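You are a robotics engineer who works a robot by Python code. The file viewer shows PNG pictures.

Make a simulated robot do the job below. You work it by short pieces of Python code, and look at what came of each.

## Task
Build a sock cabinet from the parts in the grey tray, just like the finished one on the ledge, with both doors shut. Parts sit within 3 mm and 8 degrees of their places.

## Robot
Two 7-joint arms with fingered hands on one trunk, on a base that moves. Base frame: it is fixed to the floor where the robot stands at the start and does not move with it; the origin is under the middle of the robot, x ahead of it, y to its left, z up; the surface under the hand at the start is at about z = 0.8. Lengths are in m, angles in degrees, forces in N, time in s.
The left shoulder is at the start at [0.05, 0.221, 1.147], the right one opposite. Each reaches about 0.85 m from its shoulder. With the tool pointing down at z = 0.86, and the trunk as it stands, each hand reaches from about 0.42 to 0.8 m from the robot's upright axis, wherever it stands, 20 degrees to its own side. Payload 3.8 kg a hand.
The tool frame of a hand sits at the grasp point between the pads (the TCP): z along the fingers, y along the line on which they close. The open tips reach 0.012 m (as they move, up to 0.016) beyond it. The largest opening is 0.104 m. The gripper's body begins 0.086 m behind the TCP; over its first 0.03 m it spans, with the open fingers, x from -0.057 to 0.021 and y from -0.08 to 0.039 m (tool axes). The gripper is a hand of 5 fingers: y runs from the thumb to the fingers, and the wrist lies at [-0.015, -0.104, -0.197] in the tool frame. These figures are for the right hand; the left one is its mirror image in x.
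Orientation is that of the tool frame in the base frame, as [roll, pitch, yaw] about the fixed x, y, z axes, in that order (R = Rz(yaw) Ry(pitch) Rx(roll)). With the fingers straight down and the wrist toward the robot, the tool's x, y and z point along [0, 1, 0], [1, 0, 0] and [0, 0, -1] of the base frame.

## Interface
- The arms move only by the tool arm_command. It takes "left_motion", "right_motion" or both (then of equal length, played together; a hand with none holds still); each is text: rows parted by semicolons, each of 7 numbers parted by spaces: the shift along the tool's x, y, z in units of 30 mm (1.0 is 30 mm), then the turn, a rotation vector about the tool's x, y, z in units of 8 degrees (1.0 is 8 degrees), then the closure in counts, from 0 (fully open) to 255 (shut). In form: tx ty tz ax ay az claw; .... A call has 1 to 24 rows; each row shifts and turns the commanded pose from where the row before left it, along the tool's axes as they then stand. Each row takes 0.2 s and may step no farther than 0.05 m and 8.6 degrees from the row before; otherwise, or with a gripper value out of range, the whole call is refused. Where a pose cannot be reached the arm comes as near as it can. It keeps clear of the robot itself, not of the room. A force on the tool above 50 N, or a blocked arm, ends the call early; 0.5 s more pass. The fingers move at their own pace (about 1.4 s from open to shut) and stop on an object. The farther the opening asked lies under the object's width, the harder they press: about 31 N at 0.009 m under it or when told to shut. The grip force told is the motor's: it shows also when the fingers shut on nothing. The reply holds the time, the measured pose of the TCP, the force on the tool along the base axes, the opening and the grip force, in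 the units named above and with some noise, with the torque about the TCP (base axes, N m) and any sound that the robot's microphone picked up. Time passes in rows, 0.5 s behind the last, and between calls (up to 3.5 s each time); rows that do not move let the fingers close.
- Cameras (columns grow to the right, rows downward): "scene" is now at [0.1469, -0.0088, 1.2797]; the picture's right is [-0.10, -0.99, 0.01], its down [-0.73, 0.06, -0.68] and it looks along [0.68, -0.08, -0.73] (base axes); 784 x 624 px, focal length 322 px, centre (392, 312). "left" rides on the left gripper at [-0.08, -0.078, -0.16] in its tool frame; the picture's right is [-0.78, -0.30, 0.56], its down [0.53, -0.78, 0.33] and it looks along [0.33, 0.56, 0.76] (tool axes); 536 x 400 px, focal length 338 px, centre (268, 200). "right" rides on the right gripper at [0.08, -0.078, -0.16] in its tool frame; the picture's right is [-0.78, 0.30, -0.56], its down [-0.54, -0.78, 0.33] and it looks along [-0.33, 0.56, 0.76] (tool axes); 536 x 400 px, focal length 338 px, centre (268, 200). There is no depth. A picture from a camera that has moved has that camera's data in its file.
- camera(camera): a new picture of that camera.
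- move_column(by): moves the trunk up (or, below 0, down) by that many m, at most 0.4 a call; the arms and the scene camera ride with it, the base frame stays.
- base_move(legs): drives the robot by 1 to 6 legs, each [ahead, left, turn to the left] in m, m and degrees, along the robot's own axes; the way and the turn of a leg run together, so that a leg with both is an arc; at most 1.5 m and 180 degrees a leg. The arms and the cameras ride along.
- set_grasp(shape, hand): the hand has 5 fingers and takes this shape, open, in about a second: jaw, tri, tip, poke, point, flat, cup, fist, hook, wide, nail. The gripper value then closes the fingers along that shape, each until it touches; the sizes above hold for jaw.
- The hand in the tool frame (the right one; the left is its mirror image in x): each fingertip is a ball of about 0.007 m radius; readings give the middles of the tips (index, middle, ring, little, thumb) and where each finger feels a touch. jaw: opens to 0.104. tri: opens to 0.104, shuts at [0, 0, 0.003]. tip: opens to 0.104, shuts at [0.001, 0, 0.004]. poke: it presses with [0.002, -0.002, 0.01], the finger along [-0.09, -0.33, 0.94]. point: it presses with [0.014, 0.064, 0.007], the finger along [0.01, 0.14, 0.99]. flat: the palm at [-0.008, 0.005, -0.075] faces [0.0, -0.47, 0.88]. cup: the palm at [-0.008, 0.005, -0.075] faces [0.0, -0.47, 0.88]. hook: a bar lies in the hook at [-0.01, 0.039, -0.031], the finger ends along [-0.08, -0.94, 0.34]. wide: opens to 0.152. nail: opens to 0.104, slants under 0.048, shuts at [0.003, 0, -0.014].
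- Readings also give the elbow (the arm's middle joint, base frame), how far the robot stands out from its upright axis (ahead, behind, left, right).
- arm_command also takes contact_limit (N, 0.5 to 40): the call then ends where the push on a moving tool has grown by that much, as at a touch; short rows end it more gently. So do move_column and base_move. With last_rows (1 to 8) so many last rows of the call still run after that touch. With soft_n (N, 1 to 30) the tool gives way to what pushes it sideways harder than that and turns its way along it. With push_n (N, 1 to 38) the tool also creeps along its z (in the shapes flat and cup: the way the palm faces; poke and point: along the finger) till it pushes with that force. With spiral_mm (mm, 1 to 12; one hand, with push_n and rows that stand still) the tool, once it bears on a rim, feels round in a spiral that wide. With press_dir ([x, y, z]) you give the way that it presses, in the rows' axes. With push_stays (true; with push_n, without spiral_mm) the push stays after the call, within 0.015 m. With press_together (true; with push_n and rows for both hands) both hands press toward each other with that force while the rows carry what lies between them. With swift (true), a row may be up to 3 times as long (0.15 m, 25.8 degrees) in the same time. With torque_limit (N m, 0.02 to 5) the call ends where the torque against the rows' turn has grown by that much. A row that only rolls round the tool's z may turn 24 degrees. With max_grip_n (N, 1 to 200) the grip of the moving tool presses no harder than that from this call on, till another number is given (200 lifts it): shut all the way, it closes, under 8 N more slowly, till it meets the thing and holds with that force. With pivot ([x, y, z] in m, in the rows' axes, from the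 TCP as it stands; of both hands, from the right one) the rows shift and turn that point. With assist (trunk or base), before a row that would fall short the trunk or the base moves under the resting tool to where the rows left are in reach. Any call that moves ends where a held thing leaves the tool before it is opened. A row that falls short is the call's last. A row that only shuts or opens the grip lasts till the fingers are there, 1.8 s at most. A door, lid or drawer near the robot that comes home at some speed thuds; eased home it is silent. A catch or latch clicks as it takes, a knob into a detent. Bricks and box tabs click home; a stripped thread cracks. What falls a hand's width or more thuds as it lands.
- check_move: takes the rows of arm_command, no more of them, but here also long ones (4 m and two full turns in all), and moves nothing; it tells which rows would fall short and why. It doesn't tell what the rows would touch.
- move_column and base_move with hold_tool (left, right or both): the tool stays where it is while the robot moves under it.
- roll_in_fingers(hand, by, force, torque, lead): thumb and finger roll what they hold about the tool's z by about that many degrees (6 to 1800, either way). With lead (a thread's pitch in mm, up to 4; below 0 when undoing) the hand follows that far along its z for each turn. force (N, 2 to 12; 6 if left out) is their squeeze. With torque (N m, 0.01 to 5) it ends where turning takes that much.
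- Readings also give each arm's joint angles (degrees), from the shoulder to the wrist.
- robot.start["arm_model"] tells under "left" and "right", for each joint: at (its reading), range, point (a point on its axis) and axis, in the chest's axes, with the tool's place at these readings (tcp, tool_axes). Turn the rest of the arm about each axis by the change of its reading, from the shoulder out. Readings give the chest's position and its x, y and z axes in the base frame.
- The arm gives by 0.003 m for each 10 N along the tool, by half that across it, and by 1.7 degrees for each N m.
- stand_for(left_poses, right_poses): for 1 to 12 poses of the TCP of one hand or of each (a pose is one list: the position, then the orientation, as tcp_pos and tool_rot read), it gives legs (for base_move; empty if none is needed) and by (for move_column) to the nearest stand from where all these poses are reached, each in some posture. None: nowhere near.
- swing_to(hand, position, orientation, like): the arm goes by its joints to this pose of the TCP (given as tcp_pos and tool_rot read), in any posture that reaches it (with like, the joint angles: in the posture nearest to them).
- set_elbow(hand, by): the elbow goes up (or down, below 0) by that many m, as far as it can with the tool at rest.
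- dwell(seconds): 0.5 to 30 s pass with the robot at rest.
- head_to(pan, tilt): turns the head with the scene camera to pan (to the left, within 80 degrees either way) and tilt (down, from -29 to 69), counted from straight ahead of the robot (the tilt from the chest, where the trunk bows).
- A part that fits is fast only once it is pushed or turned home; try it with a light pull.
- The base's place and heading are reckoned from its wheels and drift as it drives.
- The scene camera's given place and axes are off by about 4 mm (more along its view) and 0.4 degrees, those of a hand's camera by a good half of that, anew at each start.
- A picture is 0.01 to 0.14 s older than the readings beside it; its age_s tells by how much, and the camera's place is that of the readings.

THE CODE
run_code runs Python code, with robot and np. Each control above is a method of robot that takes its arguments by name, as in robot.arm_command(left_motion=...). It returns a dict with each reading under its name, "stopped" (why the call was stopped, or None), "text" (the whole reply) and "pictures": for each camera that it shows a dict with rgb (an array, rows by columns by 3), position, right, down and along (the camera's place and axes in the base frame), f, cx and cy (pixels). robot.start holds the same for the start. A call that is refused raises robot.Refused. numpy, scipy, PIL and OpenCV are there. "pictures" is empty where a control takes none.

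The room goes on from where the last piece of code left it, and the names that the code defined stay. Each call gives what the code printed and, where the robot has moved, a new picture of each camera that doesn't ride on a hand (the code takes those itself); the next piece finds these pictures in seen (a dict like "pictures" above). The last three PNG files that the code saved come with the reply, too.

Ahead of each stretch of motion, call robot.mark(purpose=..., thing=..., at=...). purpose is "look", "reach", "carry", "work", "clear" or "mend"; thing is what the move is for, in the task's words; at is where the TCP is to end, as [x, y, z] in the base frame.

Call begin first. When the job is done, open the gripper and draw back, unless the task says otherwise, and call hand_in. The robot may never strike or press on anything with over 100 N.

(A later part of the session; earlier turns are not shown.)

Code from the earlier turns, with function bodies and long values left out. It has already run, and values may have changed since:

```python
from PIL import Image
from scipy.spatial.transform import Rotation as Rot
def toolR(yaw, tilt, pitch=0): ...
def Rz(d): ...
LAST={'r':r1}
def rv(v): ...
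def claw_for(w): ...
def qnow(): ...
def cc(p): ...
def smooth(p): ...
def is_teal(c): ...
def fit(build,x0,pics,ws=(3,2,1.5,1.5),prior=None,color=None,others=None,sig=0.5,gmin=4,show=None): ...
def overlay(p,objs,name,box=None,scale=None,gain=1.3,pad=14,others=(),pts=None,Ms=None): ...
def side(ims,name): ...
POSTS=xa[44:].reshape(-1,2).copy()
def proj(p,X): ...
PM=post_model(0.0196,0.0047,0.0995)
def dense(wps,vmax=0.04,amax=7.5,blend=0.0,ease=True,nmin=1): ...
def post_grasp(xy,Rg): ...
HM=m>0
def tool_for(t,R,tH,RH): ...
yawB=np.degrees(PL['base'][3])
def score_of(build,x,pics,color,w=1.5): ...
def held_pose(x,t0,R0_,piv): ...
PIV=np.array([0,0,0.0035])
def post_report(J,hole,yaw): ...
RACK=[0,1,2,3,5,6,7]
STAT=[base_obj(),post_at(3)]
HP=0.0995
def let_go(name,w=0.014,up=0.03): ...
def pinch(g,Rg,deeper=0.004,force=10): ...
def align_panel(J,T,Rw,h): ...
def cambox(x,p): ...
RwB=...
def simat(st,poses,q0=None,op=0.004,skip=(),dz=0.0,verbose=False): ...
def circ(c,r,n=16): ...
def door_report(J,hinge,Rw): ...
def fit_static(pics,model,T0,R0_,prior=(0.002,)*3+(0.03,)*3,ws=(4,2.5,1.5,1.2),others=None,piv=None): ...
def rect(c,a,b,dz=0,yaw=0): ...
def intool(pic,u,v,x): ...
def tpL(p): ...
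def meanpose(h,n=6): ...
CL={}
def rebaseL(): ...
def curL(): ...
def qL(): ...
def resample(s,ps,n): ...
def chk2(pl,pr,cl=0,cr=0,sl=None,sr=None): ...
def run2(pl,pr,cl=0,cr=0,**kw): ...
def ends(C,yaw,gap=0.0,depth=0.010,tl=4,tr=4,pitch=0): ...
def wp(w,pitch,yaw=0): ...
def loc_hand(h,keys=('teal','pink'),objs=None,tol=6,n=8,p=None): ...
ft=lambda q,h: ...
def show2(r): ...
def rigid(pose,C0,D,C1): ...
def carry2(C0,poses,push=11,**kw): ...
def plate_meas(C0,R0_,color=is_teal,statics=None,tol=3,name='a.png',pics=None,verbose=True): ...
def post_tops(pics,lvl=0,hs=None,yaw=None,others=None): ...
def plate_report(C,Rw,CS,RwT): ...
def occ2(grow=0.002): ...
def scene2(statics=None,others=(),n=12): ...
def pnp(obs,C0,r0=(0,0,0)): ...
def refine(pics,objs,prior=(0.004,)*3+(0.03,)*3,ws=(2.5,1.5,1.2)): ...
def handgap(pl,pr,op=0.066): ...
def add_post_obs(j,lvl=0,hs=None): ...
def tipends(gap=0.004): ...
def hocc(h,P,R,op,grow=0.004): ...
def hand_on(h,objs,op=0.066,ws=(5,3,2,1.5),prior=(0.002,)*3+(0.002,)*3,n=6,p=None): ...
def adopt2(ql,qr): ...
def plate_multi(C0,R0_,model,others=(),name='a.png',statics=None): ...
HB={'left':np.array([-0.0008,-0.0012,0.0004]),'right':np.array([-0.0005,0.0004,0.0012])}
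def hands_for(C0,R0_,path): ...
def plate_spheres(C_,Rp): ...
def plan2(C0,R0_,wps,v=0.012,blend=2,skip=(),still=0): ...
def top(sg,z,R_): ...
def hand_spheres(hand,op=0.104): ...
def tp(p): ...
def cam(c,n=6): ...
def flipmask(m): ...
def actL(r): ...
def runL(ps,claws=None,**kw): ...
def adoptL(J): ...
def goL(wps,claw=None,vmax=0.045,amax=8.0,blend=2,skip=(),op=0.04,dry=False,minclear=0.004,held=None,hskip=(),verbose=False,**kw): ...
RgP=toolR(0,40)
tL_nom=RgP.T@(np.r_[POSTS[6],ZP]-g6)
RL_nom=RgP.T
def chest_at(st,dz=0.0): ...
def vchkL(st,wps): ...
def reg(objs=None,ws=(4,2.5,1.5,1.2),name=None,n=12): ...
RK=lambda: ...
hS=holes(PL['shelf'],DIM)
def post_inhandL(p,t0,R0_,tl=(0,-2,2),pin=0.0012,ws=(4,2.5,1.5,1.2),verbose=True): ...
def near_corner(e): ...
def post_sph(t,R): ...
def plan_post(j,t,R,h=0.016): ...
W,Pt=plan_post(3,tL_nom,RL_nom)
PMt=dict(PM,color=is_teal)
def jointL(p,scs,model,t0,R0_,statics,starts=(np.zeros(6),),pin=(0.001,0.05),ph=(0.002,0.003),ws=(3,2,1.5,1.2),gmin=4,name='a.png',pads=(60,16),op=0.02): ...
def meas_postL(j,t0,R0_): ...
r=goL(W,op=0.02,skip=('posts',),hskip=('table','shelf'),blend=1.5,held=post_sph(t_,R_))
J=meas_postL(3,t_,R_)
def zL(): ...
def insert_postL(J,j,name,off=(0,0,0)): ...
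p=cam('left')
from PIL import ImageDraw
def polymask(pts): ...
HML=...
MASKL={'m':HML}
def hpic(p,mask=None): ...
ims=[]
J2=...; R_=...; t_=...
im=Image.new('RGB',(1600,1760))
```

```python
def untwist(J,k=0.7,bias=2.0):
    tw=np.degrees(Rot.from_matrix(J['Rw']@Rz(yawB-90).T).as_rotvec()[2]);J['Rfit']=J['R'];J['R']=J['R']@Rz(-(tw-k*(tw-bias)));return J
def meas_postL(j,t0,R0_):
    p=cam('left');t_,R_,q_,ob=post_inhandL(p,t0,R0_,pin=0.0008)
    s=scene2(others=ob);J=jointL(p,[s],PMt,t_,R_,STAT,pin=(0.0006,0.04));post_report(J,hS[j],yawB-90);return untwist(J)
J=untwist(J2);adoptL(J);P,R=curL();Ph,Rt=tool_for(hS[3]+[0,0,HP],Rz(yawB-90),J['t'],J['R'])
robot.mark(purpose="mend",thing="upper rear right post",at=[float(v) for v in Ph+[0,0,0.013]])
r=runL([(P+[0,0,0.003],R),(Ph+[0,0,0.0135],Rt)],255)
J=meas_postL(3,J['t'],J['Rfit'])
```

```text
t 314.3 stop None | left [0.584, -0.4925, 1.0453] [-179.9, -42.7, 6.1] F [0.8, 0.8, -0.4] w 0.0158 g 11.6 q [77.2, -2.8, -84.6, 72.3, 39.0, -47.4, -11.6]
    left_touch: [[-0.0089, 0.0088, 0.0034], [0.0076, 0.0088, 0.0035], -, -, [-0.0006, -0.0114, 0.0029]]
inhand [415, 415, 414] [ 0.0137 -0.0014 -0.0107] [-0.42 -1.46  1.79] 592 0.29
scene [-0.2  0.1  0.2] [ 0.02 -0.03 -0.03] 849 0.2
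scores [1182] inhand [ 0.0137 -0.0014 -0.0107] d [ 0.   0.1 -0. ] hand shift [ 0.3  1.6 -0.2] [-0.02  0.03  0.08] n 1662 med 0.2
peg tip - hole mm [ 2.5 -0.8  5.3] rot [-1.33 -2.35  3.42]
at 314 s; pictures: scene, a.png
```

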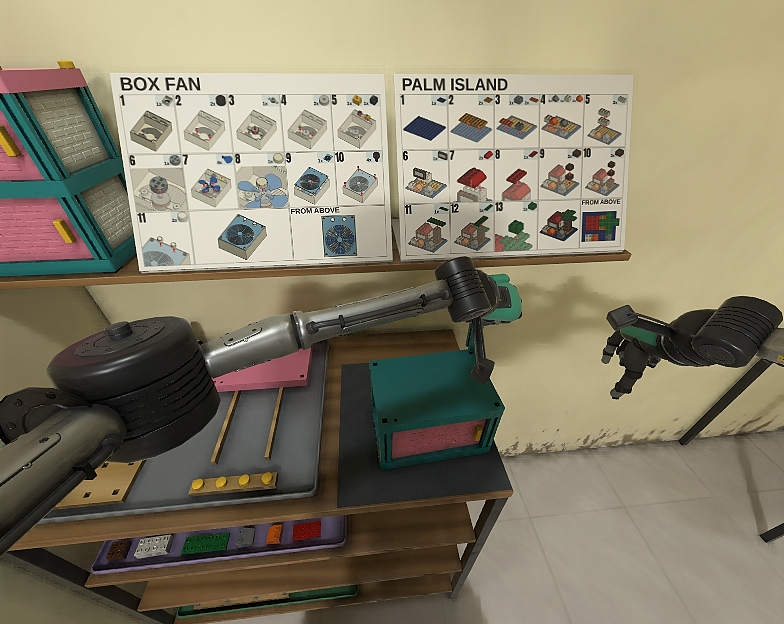

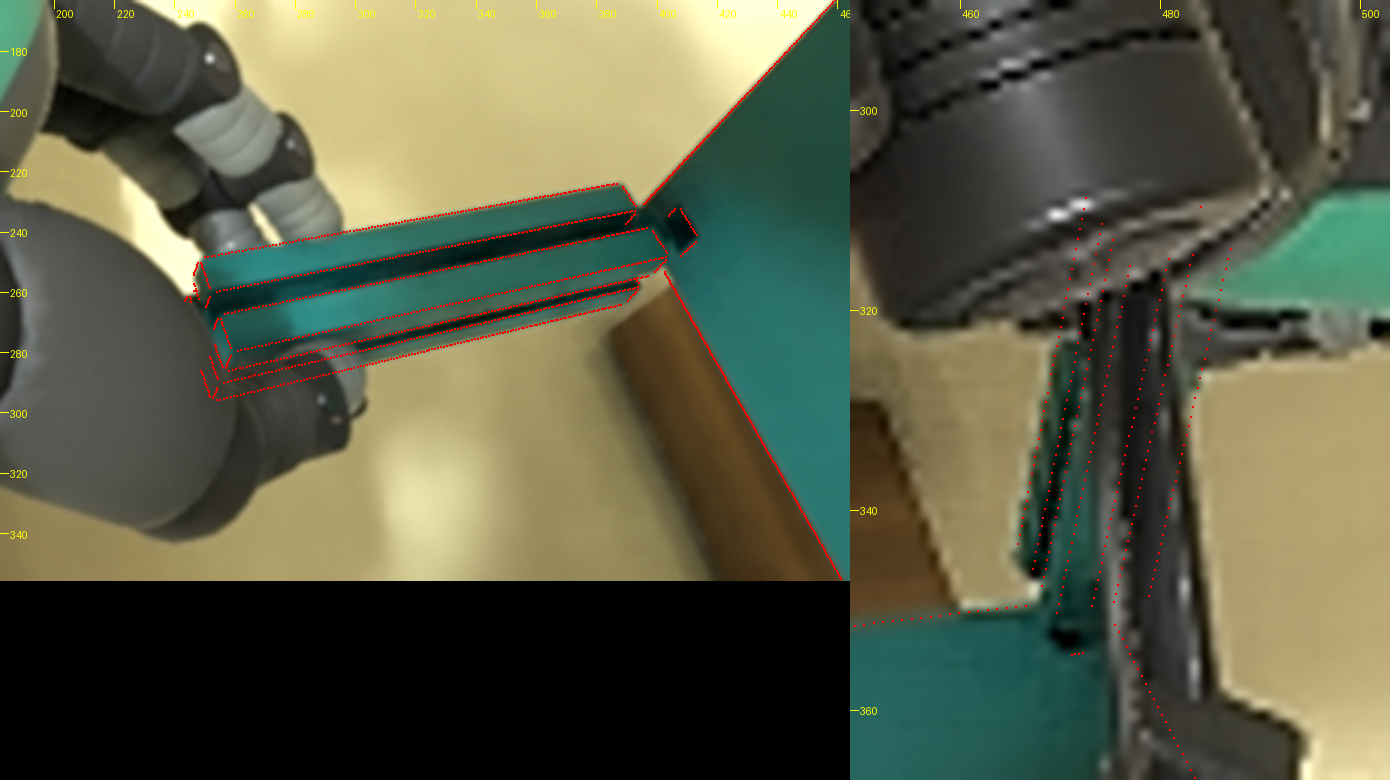

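```python
left=insert_postL(J,3,'upper rear right post')
p=cam('left');t_,R_,q_,ob=post_inhandL(p,J['t'],J['Rfit'],pin=0.0008);J2=jointL(p,[],PMt,t_,R_,STAT,pin=(0.0006,0.04));post_report(J2,hS[3],yawB-90)
```

```text
t 316.5 stop stopped in row 8 (left hand): the force on the tool changed by as much as was asked; the commanded pose now lies on the row's line, as far along as the tool got | left [0.5865, -0.4935, 1.0314] [-178.0, -40.6, 3.8] F [-0.1, -0.2, 2.2] w 0.0163 g 12.2 q [79.1, -4.0, -88.0, 68.7, 45.0, -44.9, -13.6]
    left_touch: [[-0.0092, 0.0088, 0.0034], [0.0085, 0.0087, 0.0032], -, -, [0.0004, -0.0115, 0.0027]]
above home mm -0.7
inhand [401, 400, 400] [ 0.0138 -0.0015 -0.0105] [-0.58 -1.85  1.71] 587 0.29
scores [601] inhand [ 0.0139 -0.0016 -0.0106] d [-0.1  0.5 -0.2] hand shift [ 0.1  1.4 -0.5] [-0.02 -0.03 -0.01] n 784 med 0.19
peg tip - hole mm [ 1.8 -1.4 -9.3] rot [-0.58 -0.51  2.36]
at 316 s; pictures: scene, a.png
```

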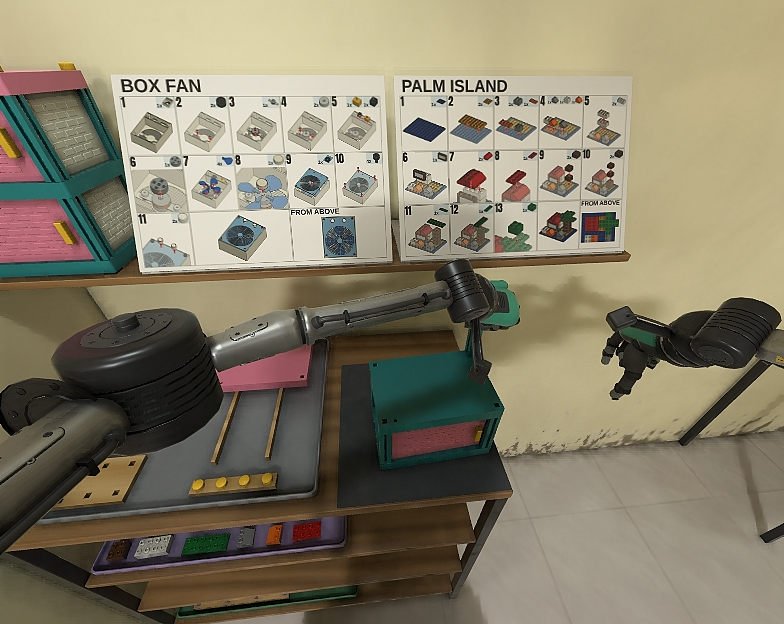

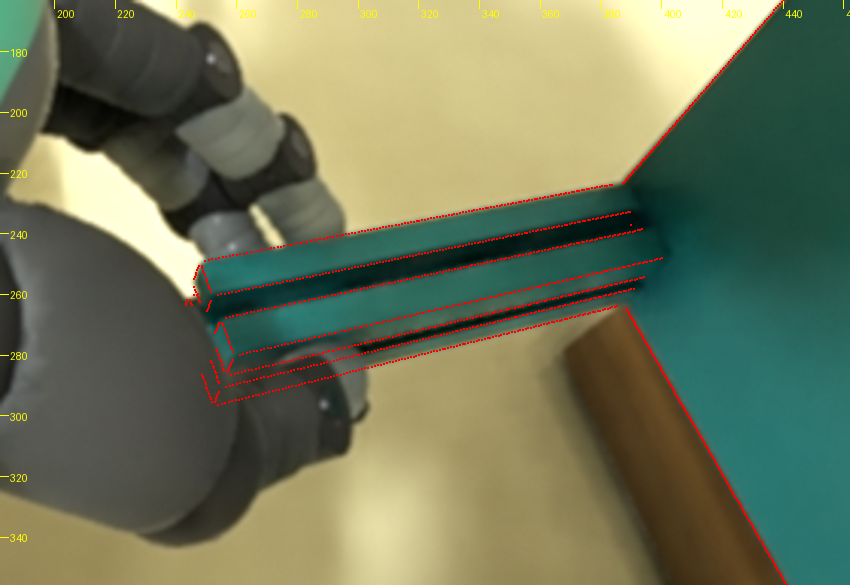

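```python
def rebaseL():
    P1,R1_=meanpose('left',10);CL['p']=P1;CL['R']=R1_
def seat_post(j): STAT.append((PMt,hS[j]+[0,0,HP],RwB.copy()));add_post_obs(j,1,hS)
def releaseL(name,w=0.038,back=0.04):
    P,R=curL();robot.mark(purpose="work",thing="press "+name+" home",at=[float(v) for v in P])
    r=runL([(P-[0,0,z],R) for z in (0.004,0.006,0.0005)],255)
    robot.mark(purpose="clear",thing=name,at=[float(v) for v in P-back*R[:,2]])
    r=runL([curL()],claw_for(w));rebaseL();CL['p']=CL['p']+HB['left'];P,R=curL();return [(P-back*R[:,2]+[0,0,0.004],R,0.02)]
def to_post(i,via,name,skip=()):
    g_=post_grasp(POSTS[i],RgP);robot.mark(purpose="reach",thing=name+" in the grey tray",at=[float(v) for v in g_])
    r=goL(via+[(g_-0.09*RgP[:,2],RgP),(g_-0.028*RgP[:,2],RgP,0.025)],claw=claw_for(0.031),skip=('posts',)+tuple(skip),op=0.036,blend=1.5)
    q=hand_on('left',RK(),op=0.031,ws=(6,4,2,1.5));print('pre',(RgP.T@(q['tool'][0]-g_)*1000).round(1));overlay(q,RK(),'b.png',box=(180,150,536,400),scale=2.5,gain=1.1,pts=ft(q,'left'));return g_,q
def grab_post(i,g_,q):
    adoptL(q);g2=g_+RgP@[0,-0.0003,0]
    r=runL(dense([curL(),(g2+0.3*(curL()[0]-g2)@RgP[:,2]*RgP[:,2],RgP),(g2,RgP)],0.011,3,blend=0,ease=False),contact_limit=3);assert r['stopped'] is None
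    r=runL([curL()]*2,255,max_grip_n=12);print([r['left_fingertips'][j] for j in(0,1,4)]);RACK.remove(i)
    t_,R_,q_,ob=post_inhandL(cam('left'),tL_nom,RL_nom);overlay(q_,ob,'b.png',box=(200,180,450,400),scale=3.3,gain=1.2);rebaseL();CL['p']=CL['p']+HB['left'];return t_,R_
w=releaseL('upper rear right post');seat_post(3)
g_,q=to_post(2,w+[(np.array([0.50,-0.30,1.085]),toolR(-75,40)),(np.array([0.46,0.0,1.04]),toolR(-30,40))],'second upper post',skip=('post3_1','peg3_1'))
```

```text
t 317.6 stop None | left [0.5868, -0.4937, 1.0312] [-177.9, -40.6, 3.7] F [-0.5, 0.0, 1.3] w 0.0164 g 12.0 q [79.0, -4.0, -87.9, 68.6, 45.0, -45.0, -13.7]
    left_touch: [[-0.0092, 0.0083, 0.0027], [0.0085, 0.0077, 0.003], -, -, [0.0004, -0.0105, 0.0025]]
t 319.2 stop None | left [0.5869, -0.4934, 1.031] [-177.9, -40.6, 3.7] F [-0.4, -0.7, 0.5] w 0.0379 g 0.2 q [78.9, -4.1, -87.9, 68.6, 45.0, -44.9, -13.8]
    left_mean force: [-0.14, -0.28, 0.5]
t 324.3 stop None | left [0.4285, 0.2521, 0.9181] [-179.8, -39.9, 90.3] F [-1.1, 0.3, 1.1] w 0.0294 g 0.1 q [52.7, 89.8, -86.3, 113.3, 10.7, -54.9, 51.6]
left delta [-0.7 -1.5 -0.6] [-0.07 -0.03 -0.03] 1038 0.3
pre [ -0.1  -2.4 -25.5]
at 324 s; pictures: scene, b.png
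```

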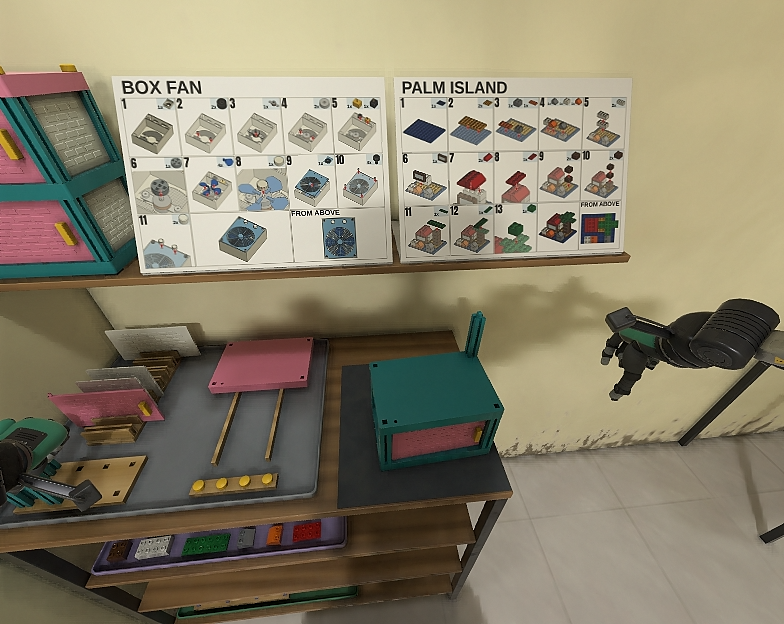

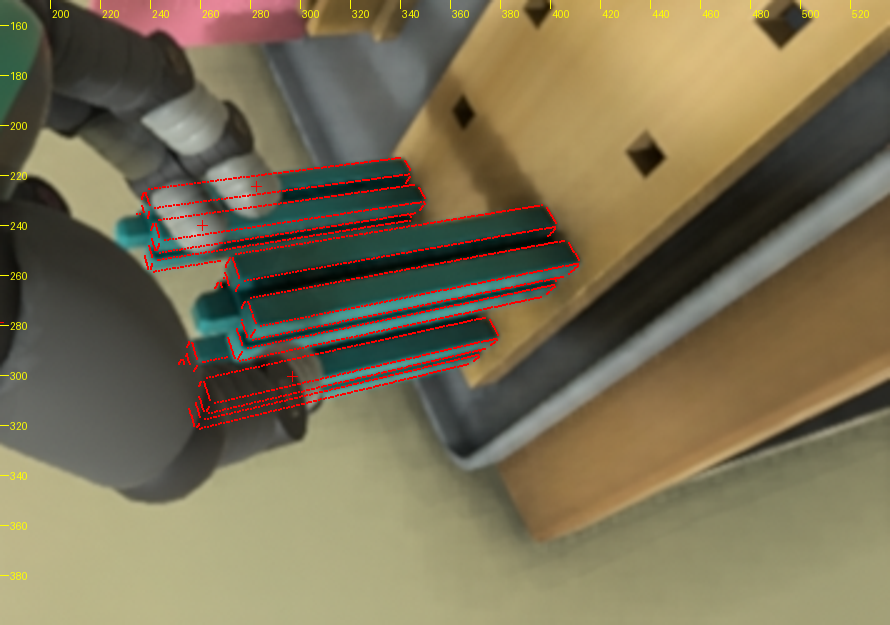

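```python
t_,R_=grab_post(2,g_,q)
def plan_post(j,t,R,h=0.018):
    Pt,Rt=tool_for(hS[j]+[0,0,HP+h],Rz(yawB-90),t,R);P,R0_=curL()
    W=[(P+[0,0,0.016],R0_,0.01),(P+[0.002,-0.035,0.06],R0_,0.03)]
    W+={2:[(np.array([0.49,0.0,1.055]),toolR(-40,40))],1:[(np.array([0.47,0.0,1.055]),toolR(-35,40)),(np.array([0.465,-0.22,1.085]),toolR(-70,40))],0:[(np.array([0.45,0.0,1.055]),toolR(-40,40))]}[j]
    W+=[(Pt+[-0.012,0.035,0.02],Rt),(Pt,Rt,0.02)]
    return W,Pt
W,Pt=plan_post(2,tL_nom+[0.001,-0.001,0],RL_nom)
robot.mark(purpose="carry",thing="upper rear left post",at=[float(v) for v in Pt-[0,0,0.018]])
r=goL(W,op=0.02,skip=('posts',),hskip=('table',),blend=1.5,held=post_sph(t_,R_))
J=meas_postL(2,t_,R_)
```

```text
t 325.8 stop None | left [0.4302, 0.2677, 0.8992] [-179.8, -40.4, 90.4] F [-0.5, -0.7, -0.5] w 0.0294 g 0.0 q [51.3, 88.0, -87.1, 108.7, 8.3, -52.1, 53.5]
t 327.1 stop None | left [0.4301, 0.2679, 0.8987] [-179.8, -40.4, 90.4] F [1.0, 0.0, 0.5] w 0.0132 g 12.7 q [51.2, 88.0, -87.1, 108.6, 8.2, -52.0, 53.6]
    left_mean force: [-0.01, -0.12, 0.11] | left_touch: [[-0.0086, 0.0097, 0.0044], [0.0089, 0.0088, 0.005], -, -, [0.0004, -0.0093, 0.0035]]
[[-0.0091, 0.0135, 0.0043], [0.0094, 0.0134, 0.0042], [0.0003, -0.0149, 0.0037]]
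inhand [440, 439, 439] [ 0.0122 -0.0011 -0.0119] [ 0.67 -0.93  2.96] 614 0.29
t 331.4 stop None | left [0.5729, -0.2963, 1.0497] [179.9, -40.1, 4.7] F [0.1, 0.1, 0.1] w 0.013 g 11.9 q [73.6, 34.4, -80.4, 103.3, 50.7, -44.8, -22.8]
    left_touch: [[-0.009, 0.0087, 0.0035], [0.0083, 0.0094, 0.0033], -, -, [0.0001, -0.0114, 0.0022]]
inhand [400, 373, 356] [ 0.0123 -0.0006 -0.0114] [-0.45  0.56  0.37] 574 0.28
scene [-0.4  0.   0.3] [ 0.03 -0.03 -0.04] 1174 0.19
scores [1977] inhand [ 0.0123 -0.0006 -0.0114] d [-0.2  0.   0.2] hand shift [ 1.6  1.6 -1.3] [-0.27  0.05  0.18] n 2794 med 0.21
peg tip - hole mm [2.2 0.3 7.1] rot [0.14 0.46 0.39]
at 331 s; pictures: scene, b.png, a.png
```

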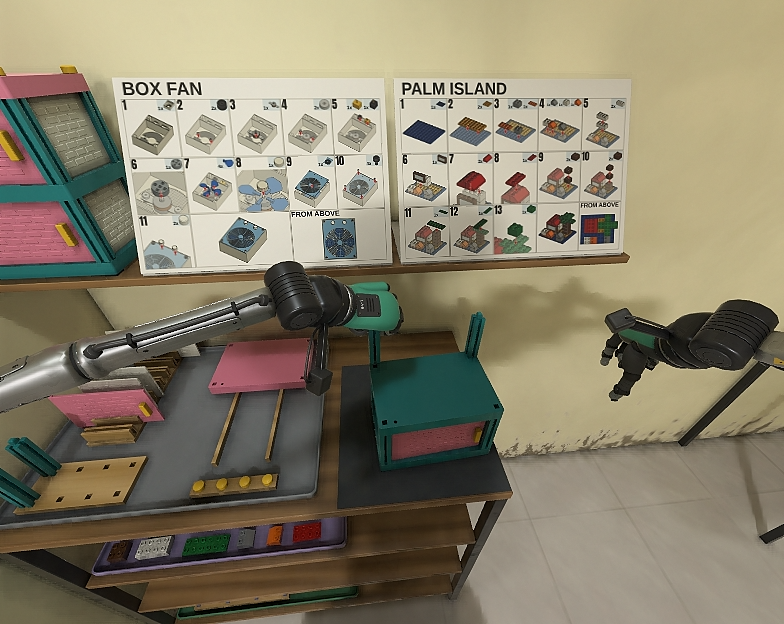

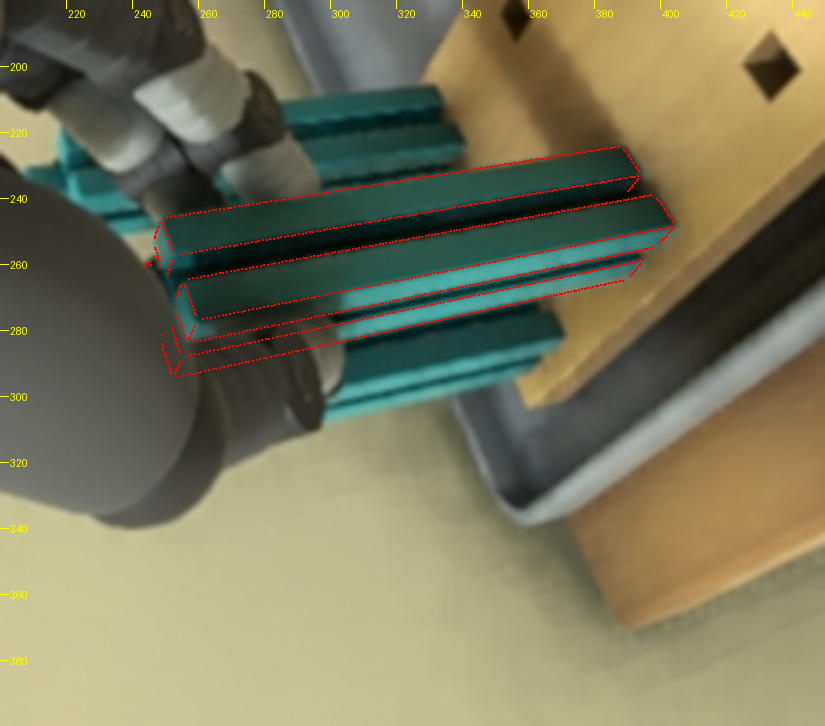

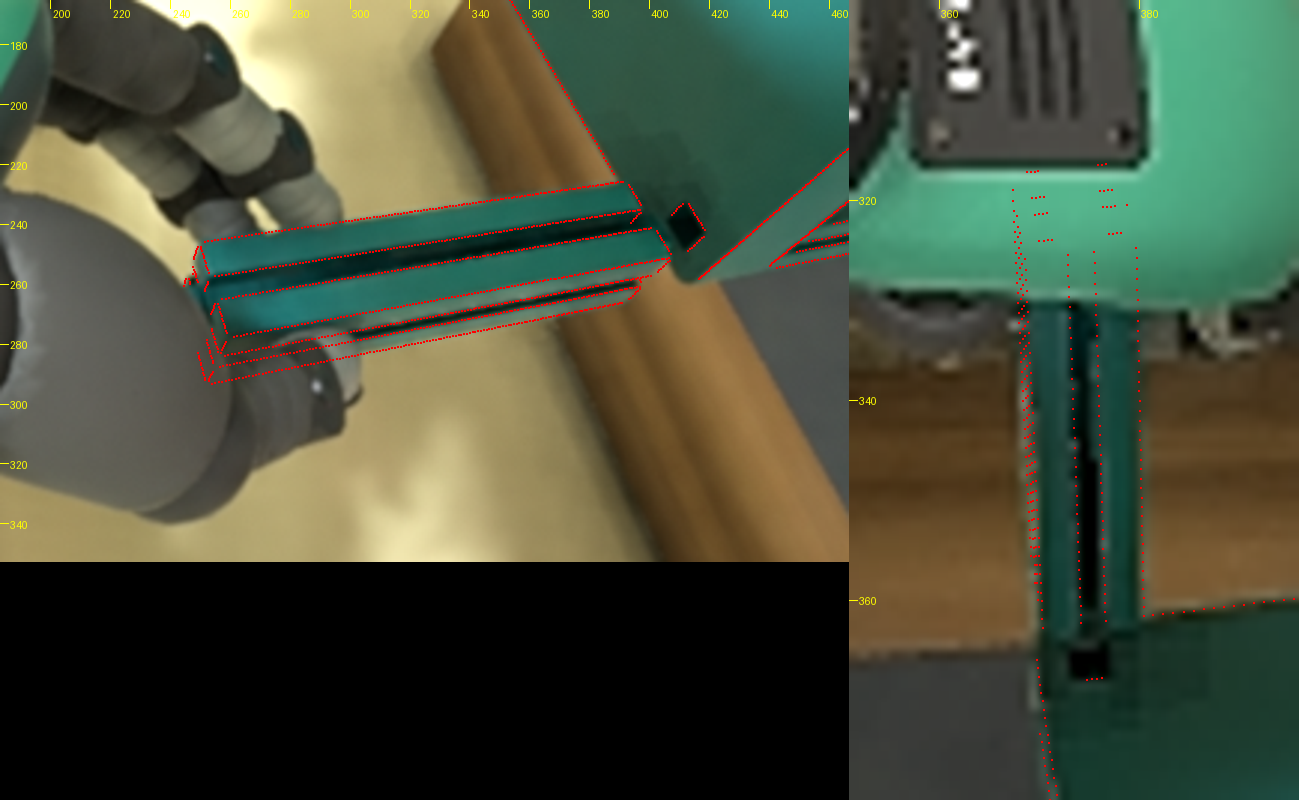

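```python
def untwist(J,k=0.6,bias=1.0):
    J['R']=J.get('Rfit',J['R']);tw=np.degrees(Rot.from_matrix(J['Rw']@Rz(yawB-90).T).as_rotvec()[2]);J['Rfit']=J['R'];J['R']=J['R']@Rz(-(tw-k*(tw-bias)));return J
def check_post(J,j):
    p=cam('left');t_,R_,q_,ob=post_inhandL(p,J['t'],J['Rfit'],pin=0.0008);J2=jointL(p,[],PMt,t_,R_,STAT,pin=(0.0006,0.04));post_report(J2,hS[j],yawB-90);return J2
J=untwist(J)
left=insert_postL(J,2,'upper rear left post',off=(0.0004,-0.0002,0));J2=check_post(J,2)
```

```text
t 332.9 stop stopped in row 5 (left hand): the force on the tool changed by as much as was asked; the commanded pose now lies on the row's line, as far along as the tool got | left [0.5715, -0.2976, 1.0437] [179.6, -40.9, 5.5] F [0.5, 0.6, 2.9] w 0.0132 g 12.3 q [72.4, 34.4, -80.5, 104.0, 47.6, -44.7, -21.0]
    left_touch: [[-0.009, 0.009, 0.0044], [0.0094, 0.0093, 0.0047], -, -, [-0.001, -0.0106, 0.0027]]
above home mm 9.1
inhand [421, 421, 421] [ 0.0131 -0.0014 -0.011 ] [-2.86 -0.7   0.83] 586 0.25
scores [1202] inhand [ 0.0131 -0.0014 -0.011 ] d [ 0.  -0.1 -0. ] hand shift [ 1.3  1.4 -1.5] [-0.28 -0.02  0.12] n 1677 med 0.23
peg tip - hole mm [-2.8 -2.6  0.9] rot [-1.37  2.03  1.68]
at 333 s; pictures: scene, a.png
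```

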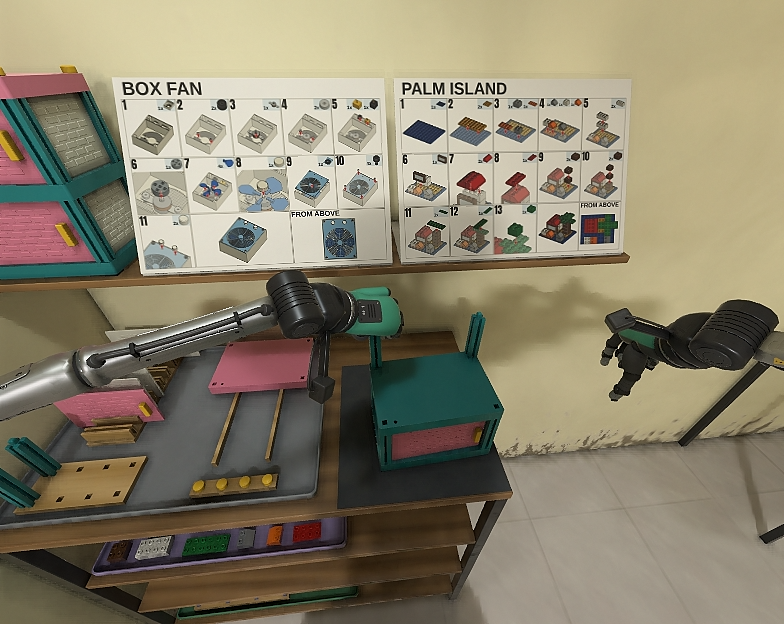

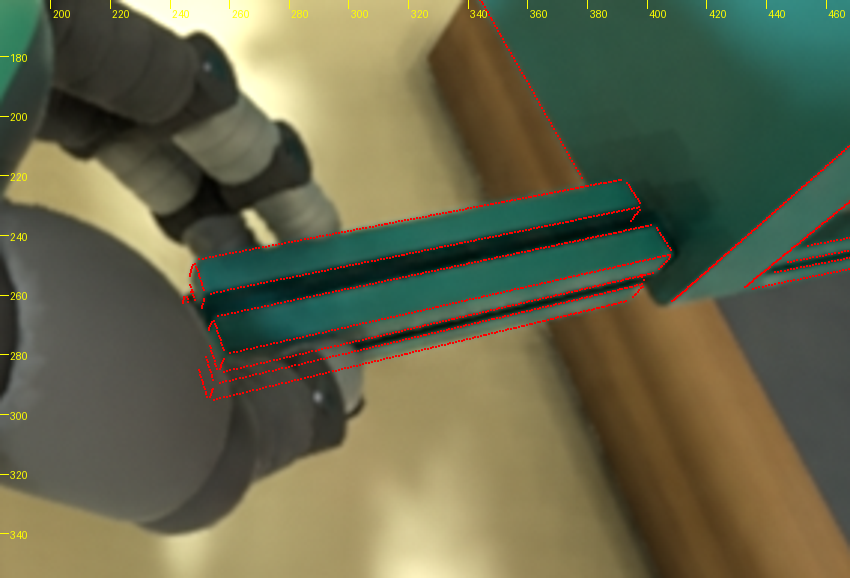

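```python
def retry_post(J2,j,name,k=0.6):
    J=untwist(J2);adoptL(J);P,R=curL();tip=J['T']+J['Rw']@[0,0,-0.1095]-hS[j]
    robot.mark(purpose="mend",thing=name,at=[float(v) for v in P+[0,0,0.003]])
    r=runL([(P+[0,0,0.0028],R),(P+[-k*tip[0],-k*tip[1],0.003],R)],255)
    return meas_postL(j,J['t'],J['Rfit'])
def insert_postL(J,j,name,off=(0.0003,-0.0002,0),kr=0.6):
    adoptL(J);z0=zL();P0,R0_=curL();Rw=rv(Rot.from_matrix(J['Rw']@Rz(yawB-90).T).as_rotvec()*(1-kr))@Rz(yawB-90)
    tipL=np.array([0,0,-0.1085]);Ph,Rt=tool_for(hS[j]+[0,0,-0.009]+np.array(off,float)-Rw@tipL,Rw,J['t'],J['Rfit'])
    robot.mark(purpose="carry",thing=name,at=[float(v) for v in Ph]);h0=P0[2]-Ph[2]
    hs=[min(h0,0.0125)]+[0.008,0.0035,-0.001,-0.0055]
    r=runL([(Ph+[0,0,h],Rt) for h in hs],255,contact_limit=3.5);left=(P0[2]+zL()-z0-Ph[2])*1000;print('above home mm',round(left,1));return left
J=retry_post(J2,2,'upper rear left post')
```

```text
t 333.7 stop None | left [0.5722, -0.2955, 1.0468] [179.7, -40.9, 5.4] F [0.2, -0.8, -0.5] w 0.0132 g 11.8 q [72.7, 34.6, -80.3, 103.9, 48.4, -44.7, -21.5]
    left_touch: [[-0.009, 0.0085, 0.0038], [0.0089, 0.0094, 0.0041], -, -, [-0.0006, -0.0109, 0.0027]]
inhand [417, 417, 417] [ 0.0131 -0.0012 -0.0109] [-2.98 -0.09  0.36] 582 0.25
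scene [-0.4  0.   0.3] [ 0.04 -0.04 -0.04] 1150 0.19
scores [1817] inhand [ 0.0131 -0.0012 -0.0109] d [-0.2 -0.   0.2] hand shift [ 1.1  1.8 -1.4] [-0.17 -0.19 -0.01] n 2598 med 0.23
peg tip - hole mm [-2.2  0.4  4.2] rot [-0.67  2.01  0.69]
at 334 s; pictures: scene, a.png
```

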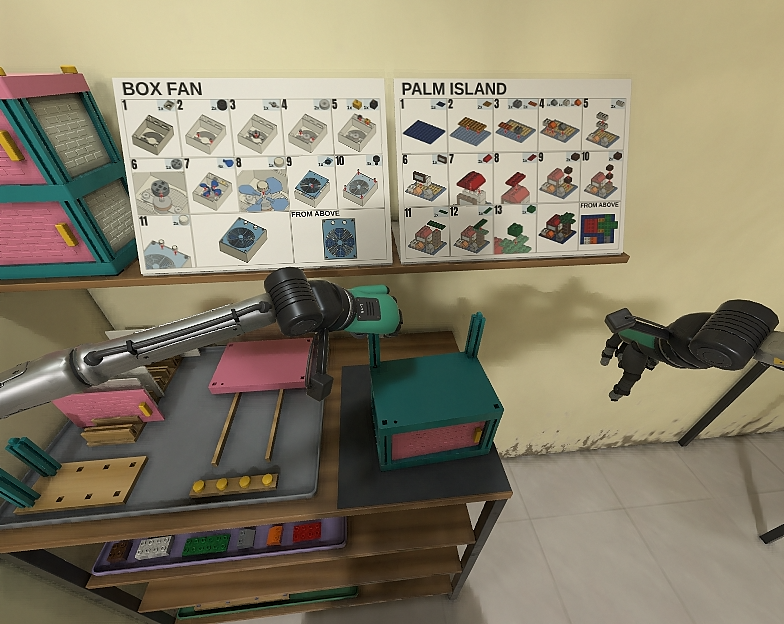

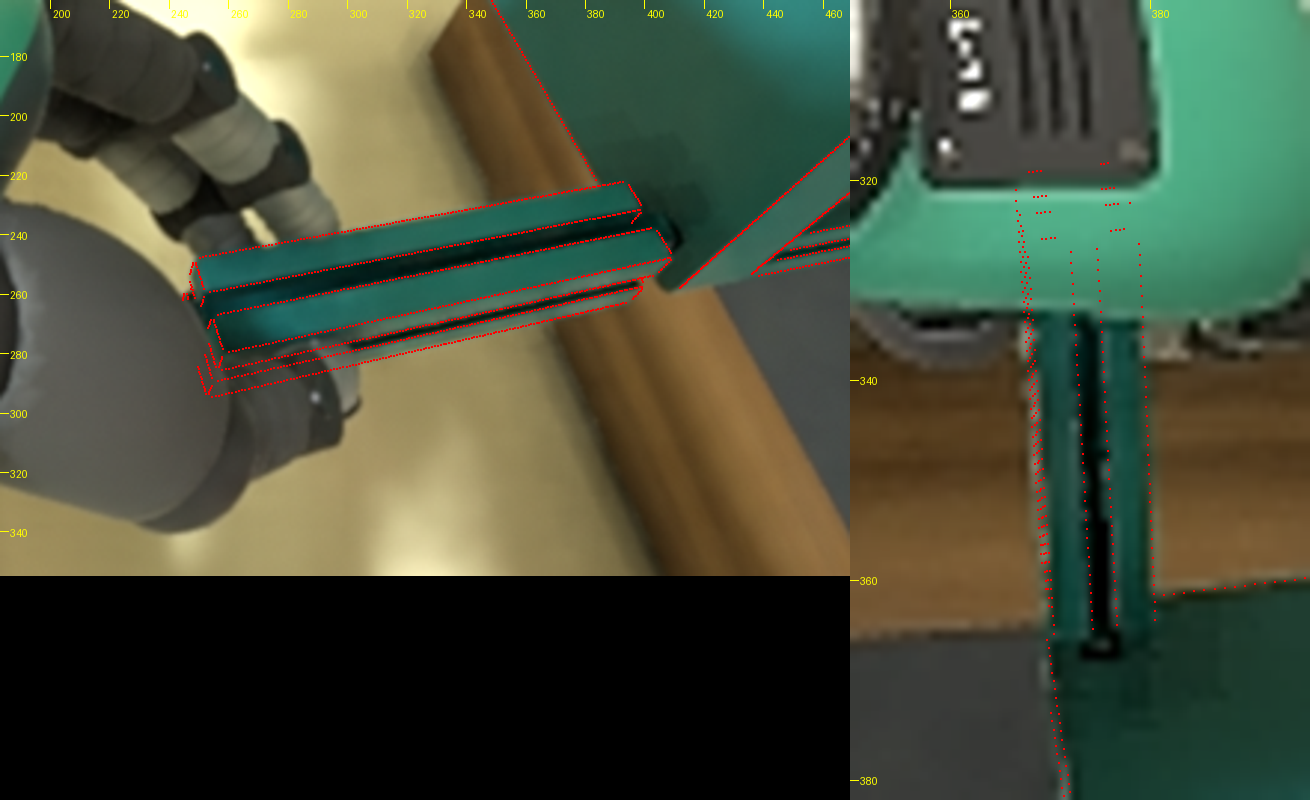

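```python
left=insert_postL(J,2,'upper rear left post');J2=check_post(J,2)
```

```text
t 335.5 stop stopped in row 5 (left hand): the force on the tool changed by as much as was asked; the commanded pose now lies on the row's line, as far along as the tool got | left [0.5728, -0.2972, 1.0331] [-179.9, -41.7, 4.6] F [1.2, 0.0, 0.3] w 0.0134 g 11.9 q [71.2, 34.3, -80.9, 103.5, 45.7, -43.4, -21.4]
    left_touch: [[-0.0096, 0.0092, 0.0041], [0.0087, 0.0085, 0.0045], -, -, [-0.0003, -0.0111, 0.0032]]
above home mm -0.6
inhand [415, 415, 414] [ 0.0134 -0.001  -0.0104] [-4.67  0.95 -0.43] 594 0.25
scores [1198] inhand [ 0.0134 -0.001  -0.0105] d [-0.   0.3 -0.2] hand shift [ 1.3  1.2 -1.2] [-0.18 -0.06  0.16] n 1693 med 0.21
peg tip - hole mm [-1.8  0.6 -8.9] rot [0.53 2.69 0.07]
at 335 s; pictures: scene, a.png
```

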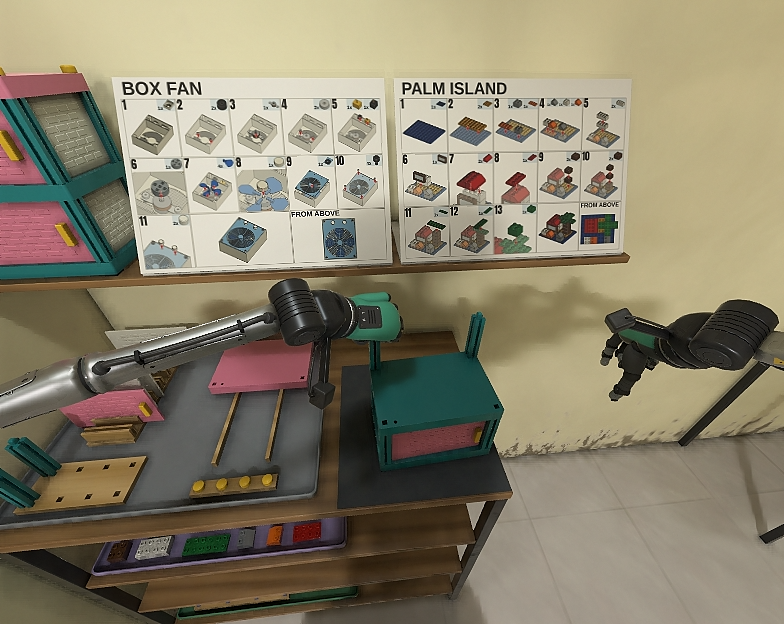

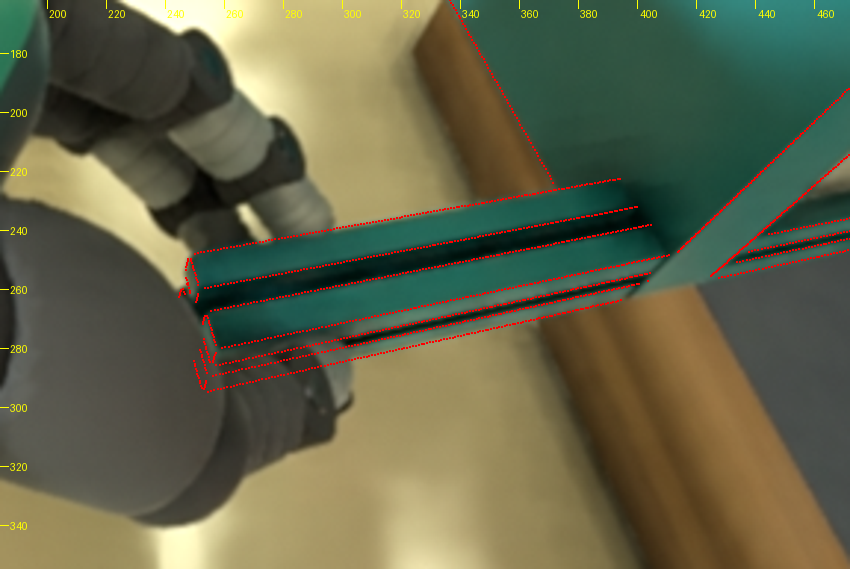

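```python
def releaseL(name,w=0.038,back=0.04):
    P,R=curL();robot.mark(purpose="clear",thing=name,at=[float(v) for v in P-back*R[:,2]])
    r=runL([curL()],claw_for(w));rebaseL();CL['p']=CL['p']+HB['left'];P,R=curL();return [(P-back*R[:,2]+[0,0,0.004],R,0.02)]
w=releaseL('upper rear left post');seat_post(2)
g_,q=to_post(7,w+[(np.array([0.50,-0.2,1.075]),toolR(-70,40)),(np.array([0.485,0.04,1.04]),toolR(-25,40))],'third upper post',skip=('post2_1','peg2_1'))
s=scene2();PT=post_tops([s],hs=hS,others=STAT) if False else None
overlay(s,STAT,'a.png',box=(355,300,520,480),scale=5,gain=1.5)
```

```text
t 337.2 stop None | left [0.5725, -0.2971, 1.0329] [-179.9, -41.7, 4.6] F [0.0, -0.2, 0.8] w 0.0372 g 0.0 q [71.2, 34.3, -80.9, 103.5, 45.6, -43.4, -21.4]
    left_mean force: [-0.18, 0.14, 0.17]
t 341.6 stop None | left [0.4835, 0.2987, 0.9174] [179.7, -40.1, 90.6] F [-0.7, 0.4, -1.0] w 0.0318 g 0.1 q [46.0, 82.6, -73.8, 97.2, 16.4, -47.5, 41.7]
left delta [-1.7 -0.9 -0. ] [-0.07 -0.02 -0.01] 1246 0.43
pre [  0.1   0.5 -25.5]
scene [-0.6  0.3  0.4] [ 0.01 -0.05 -0.04] 1369 0.21
at 342 s; pictures: scene, b.png, a.png
```

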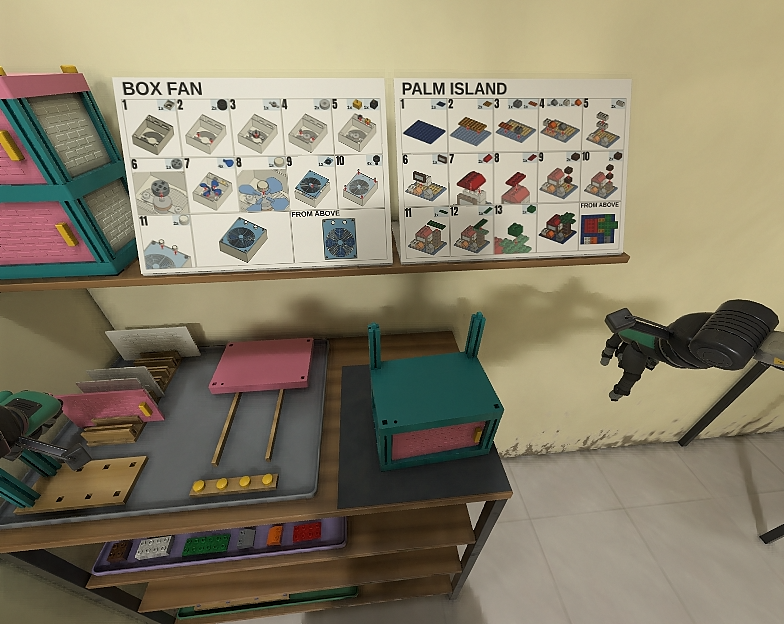

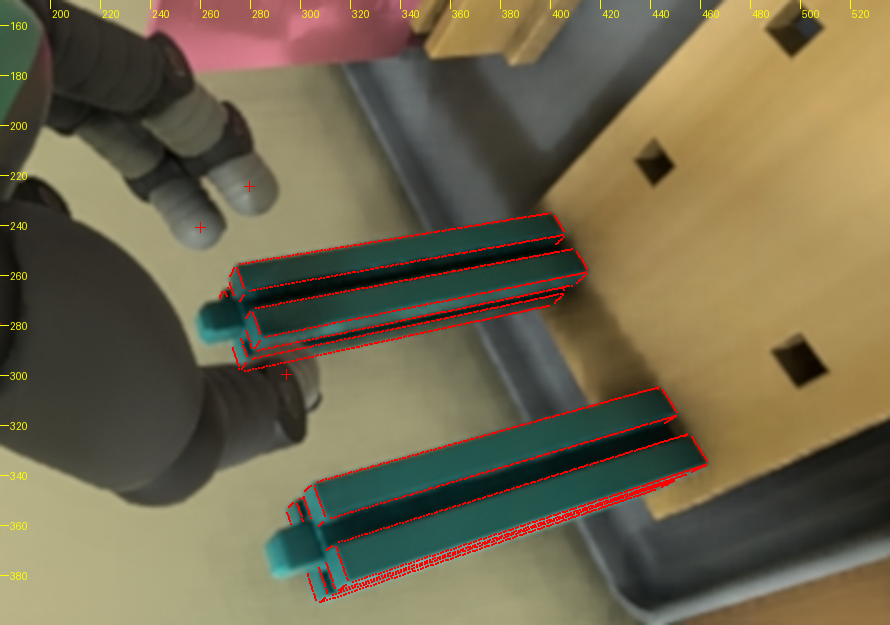

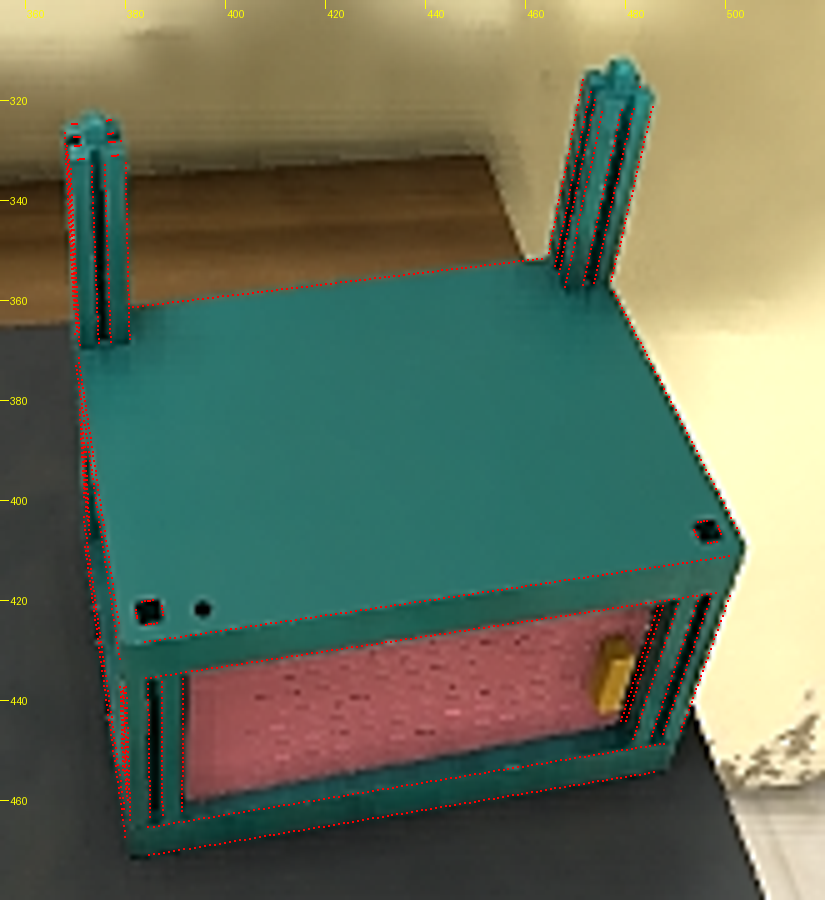

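```python
def grab_post(i,g_,q,force=8):
    adoptL(q);g2=g_+RgP@[0,-0.0003,0]
    r=runL(dense([curL(),(g2+0.3*(curL()[0]-g2)@RgP[:,2]*RgP[:,2],RgP),(g2,RgP)],0.011,3,blend=0,ease=False),contact_limit=3);assert r['stopped'] is None
    r=runL([curL()]*2,255,max_grip_n=force);print([r['left_fingertips'][j] for j in(0,1,4)]);RACK.remove(i)
    t_,R_,q_,ob=post_inhandL(cam('left'),tL_nom,RL_nom);rebaseL();CL['p']=CL['p']+HB['left'];return t_,R_
t_,R_=grab_post(7,g_,q)
W,Pt=plan_post(1,tL_nom+[0.001,-0.001,0],RL_nom)
robot.mark(purpose="carry",thing="upper front right post",at=[float(v) for v in Pt-[0,0,0.018]])
r=goL(W,op=0.02,skip=('posts',),hskip=('table',),blend=1.5,held=post_sph(t_,R_),vmax=0.047)
J=meas_postL(1,t_,R_)
```

```text
t 343.0 stop None | left [0.4818, 0.3159, 0.8973] [179.9, -39.7, 90.5] F [-0.5, 0.1, -0.6] w 0.0318 g 0.0 q [49.3, 81.5, -79.7, 92.5, 15.2, -43.3, 44.0]
t 344.9 stop None | left [0.4818, 0.3156, 0.8975] [179.8, -39.7, 90.5] F [-1.2, 0.4, 1.2] w 0.0176 g 7.8 q [49.2, 81.5, -79.7, 92.6, 15.2, -43.2, 44.0]
    left_mean force: [0.19, 0.13, 0.21] | left_touch: [[-0.0092, 0.009, 0.0043], [0.0081, 0.0091, 0.0027], -, -, [0.0006, -0.0109, 0.002]]
[[-0.0097, 0.015, 0.0035], [0.0081, 0.0143, 0.0023], [-0.0001, -0.0159, 0.0036]]
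inhand [405, 405, 405] [ 0.0127 -0.0011 -0.0113] [ 1.   -0.76  2.  ] 575 0.23
t 350.2 stop None | left [0.4606, -0.5025, 1.0457] [-179.9, -40.0, 4.8] F [-0.5, -0.5, 0.3] w 0.0176 g 8.2 q [70.2, 0.0, -84.0, 95.7, 28.1, -63.4, 0.4]
    left_touch: [[-0.0087, 0.0081, 0.0046], [0.0081, 0.0088, 0.0035], -, -, [0.0006, -0.0109, 0.0022]]
inhand [401, 401, 400] [ 0.0128 -0.0003 -0.0114] [1.47 0.42 0.32] 594 0.27
scene [-0.4  0.2  0.3] [-0.01 -0.02  0.02] 705 0.22
scores [1439] inhand [ 0.0129 -0.0002 -0.0113] d [-0.  -0.   0.1] hand shift [0.4 1.8 1.1] [0.19 0.09 0.03] n 2258 med 0.28
peg tip - hole mm [3.4 0.7 5.9] rot [ 0.69 -1.31  0.45]
at 350 s; pictures: scene, a.png
```

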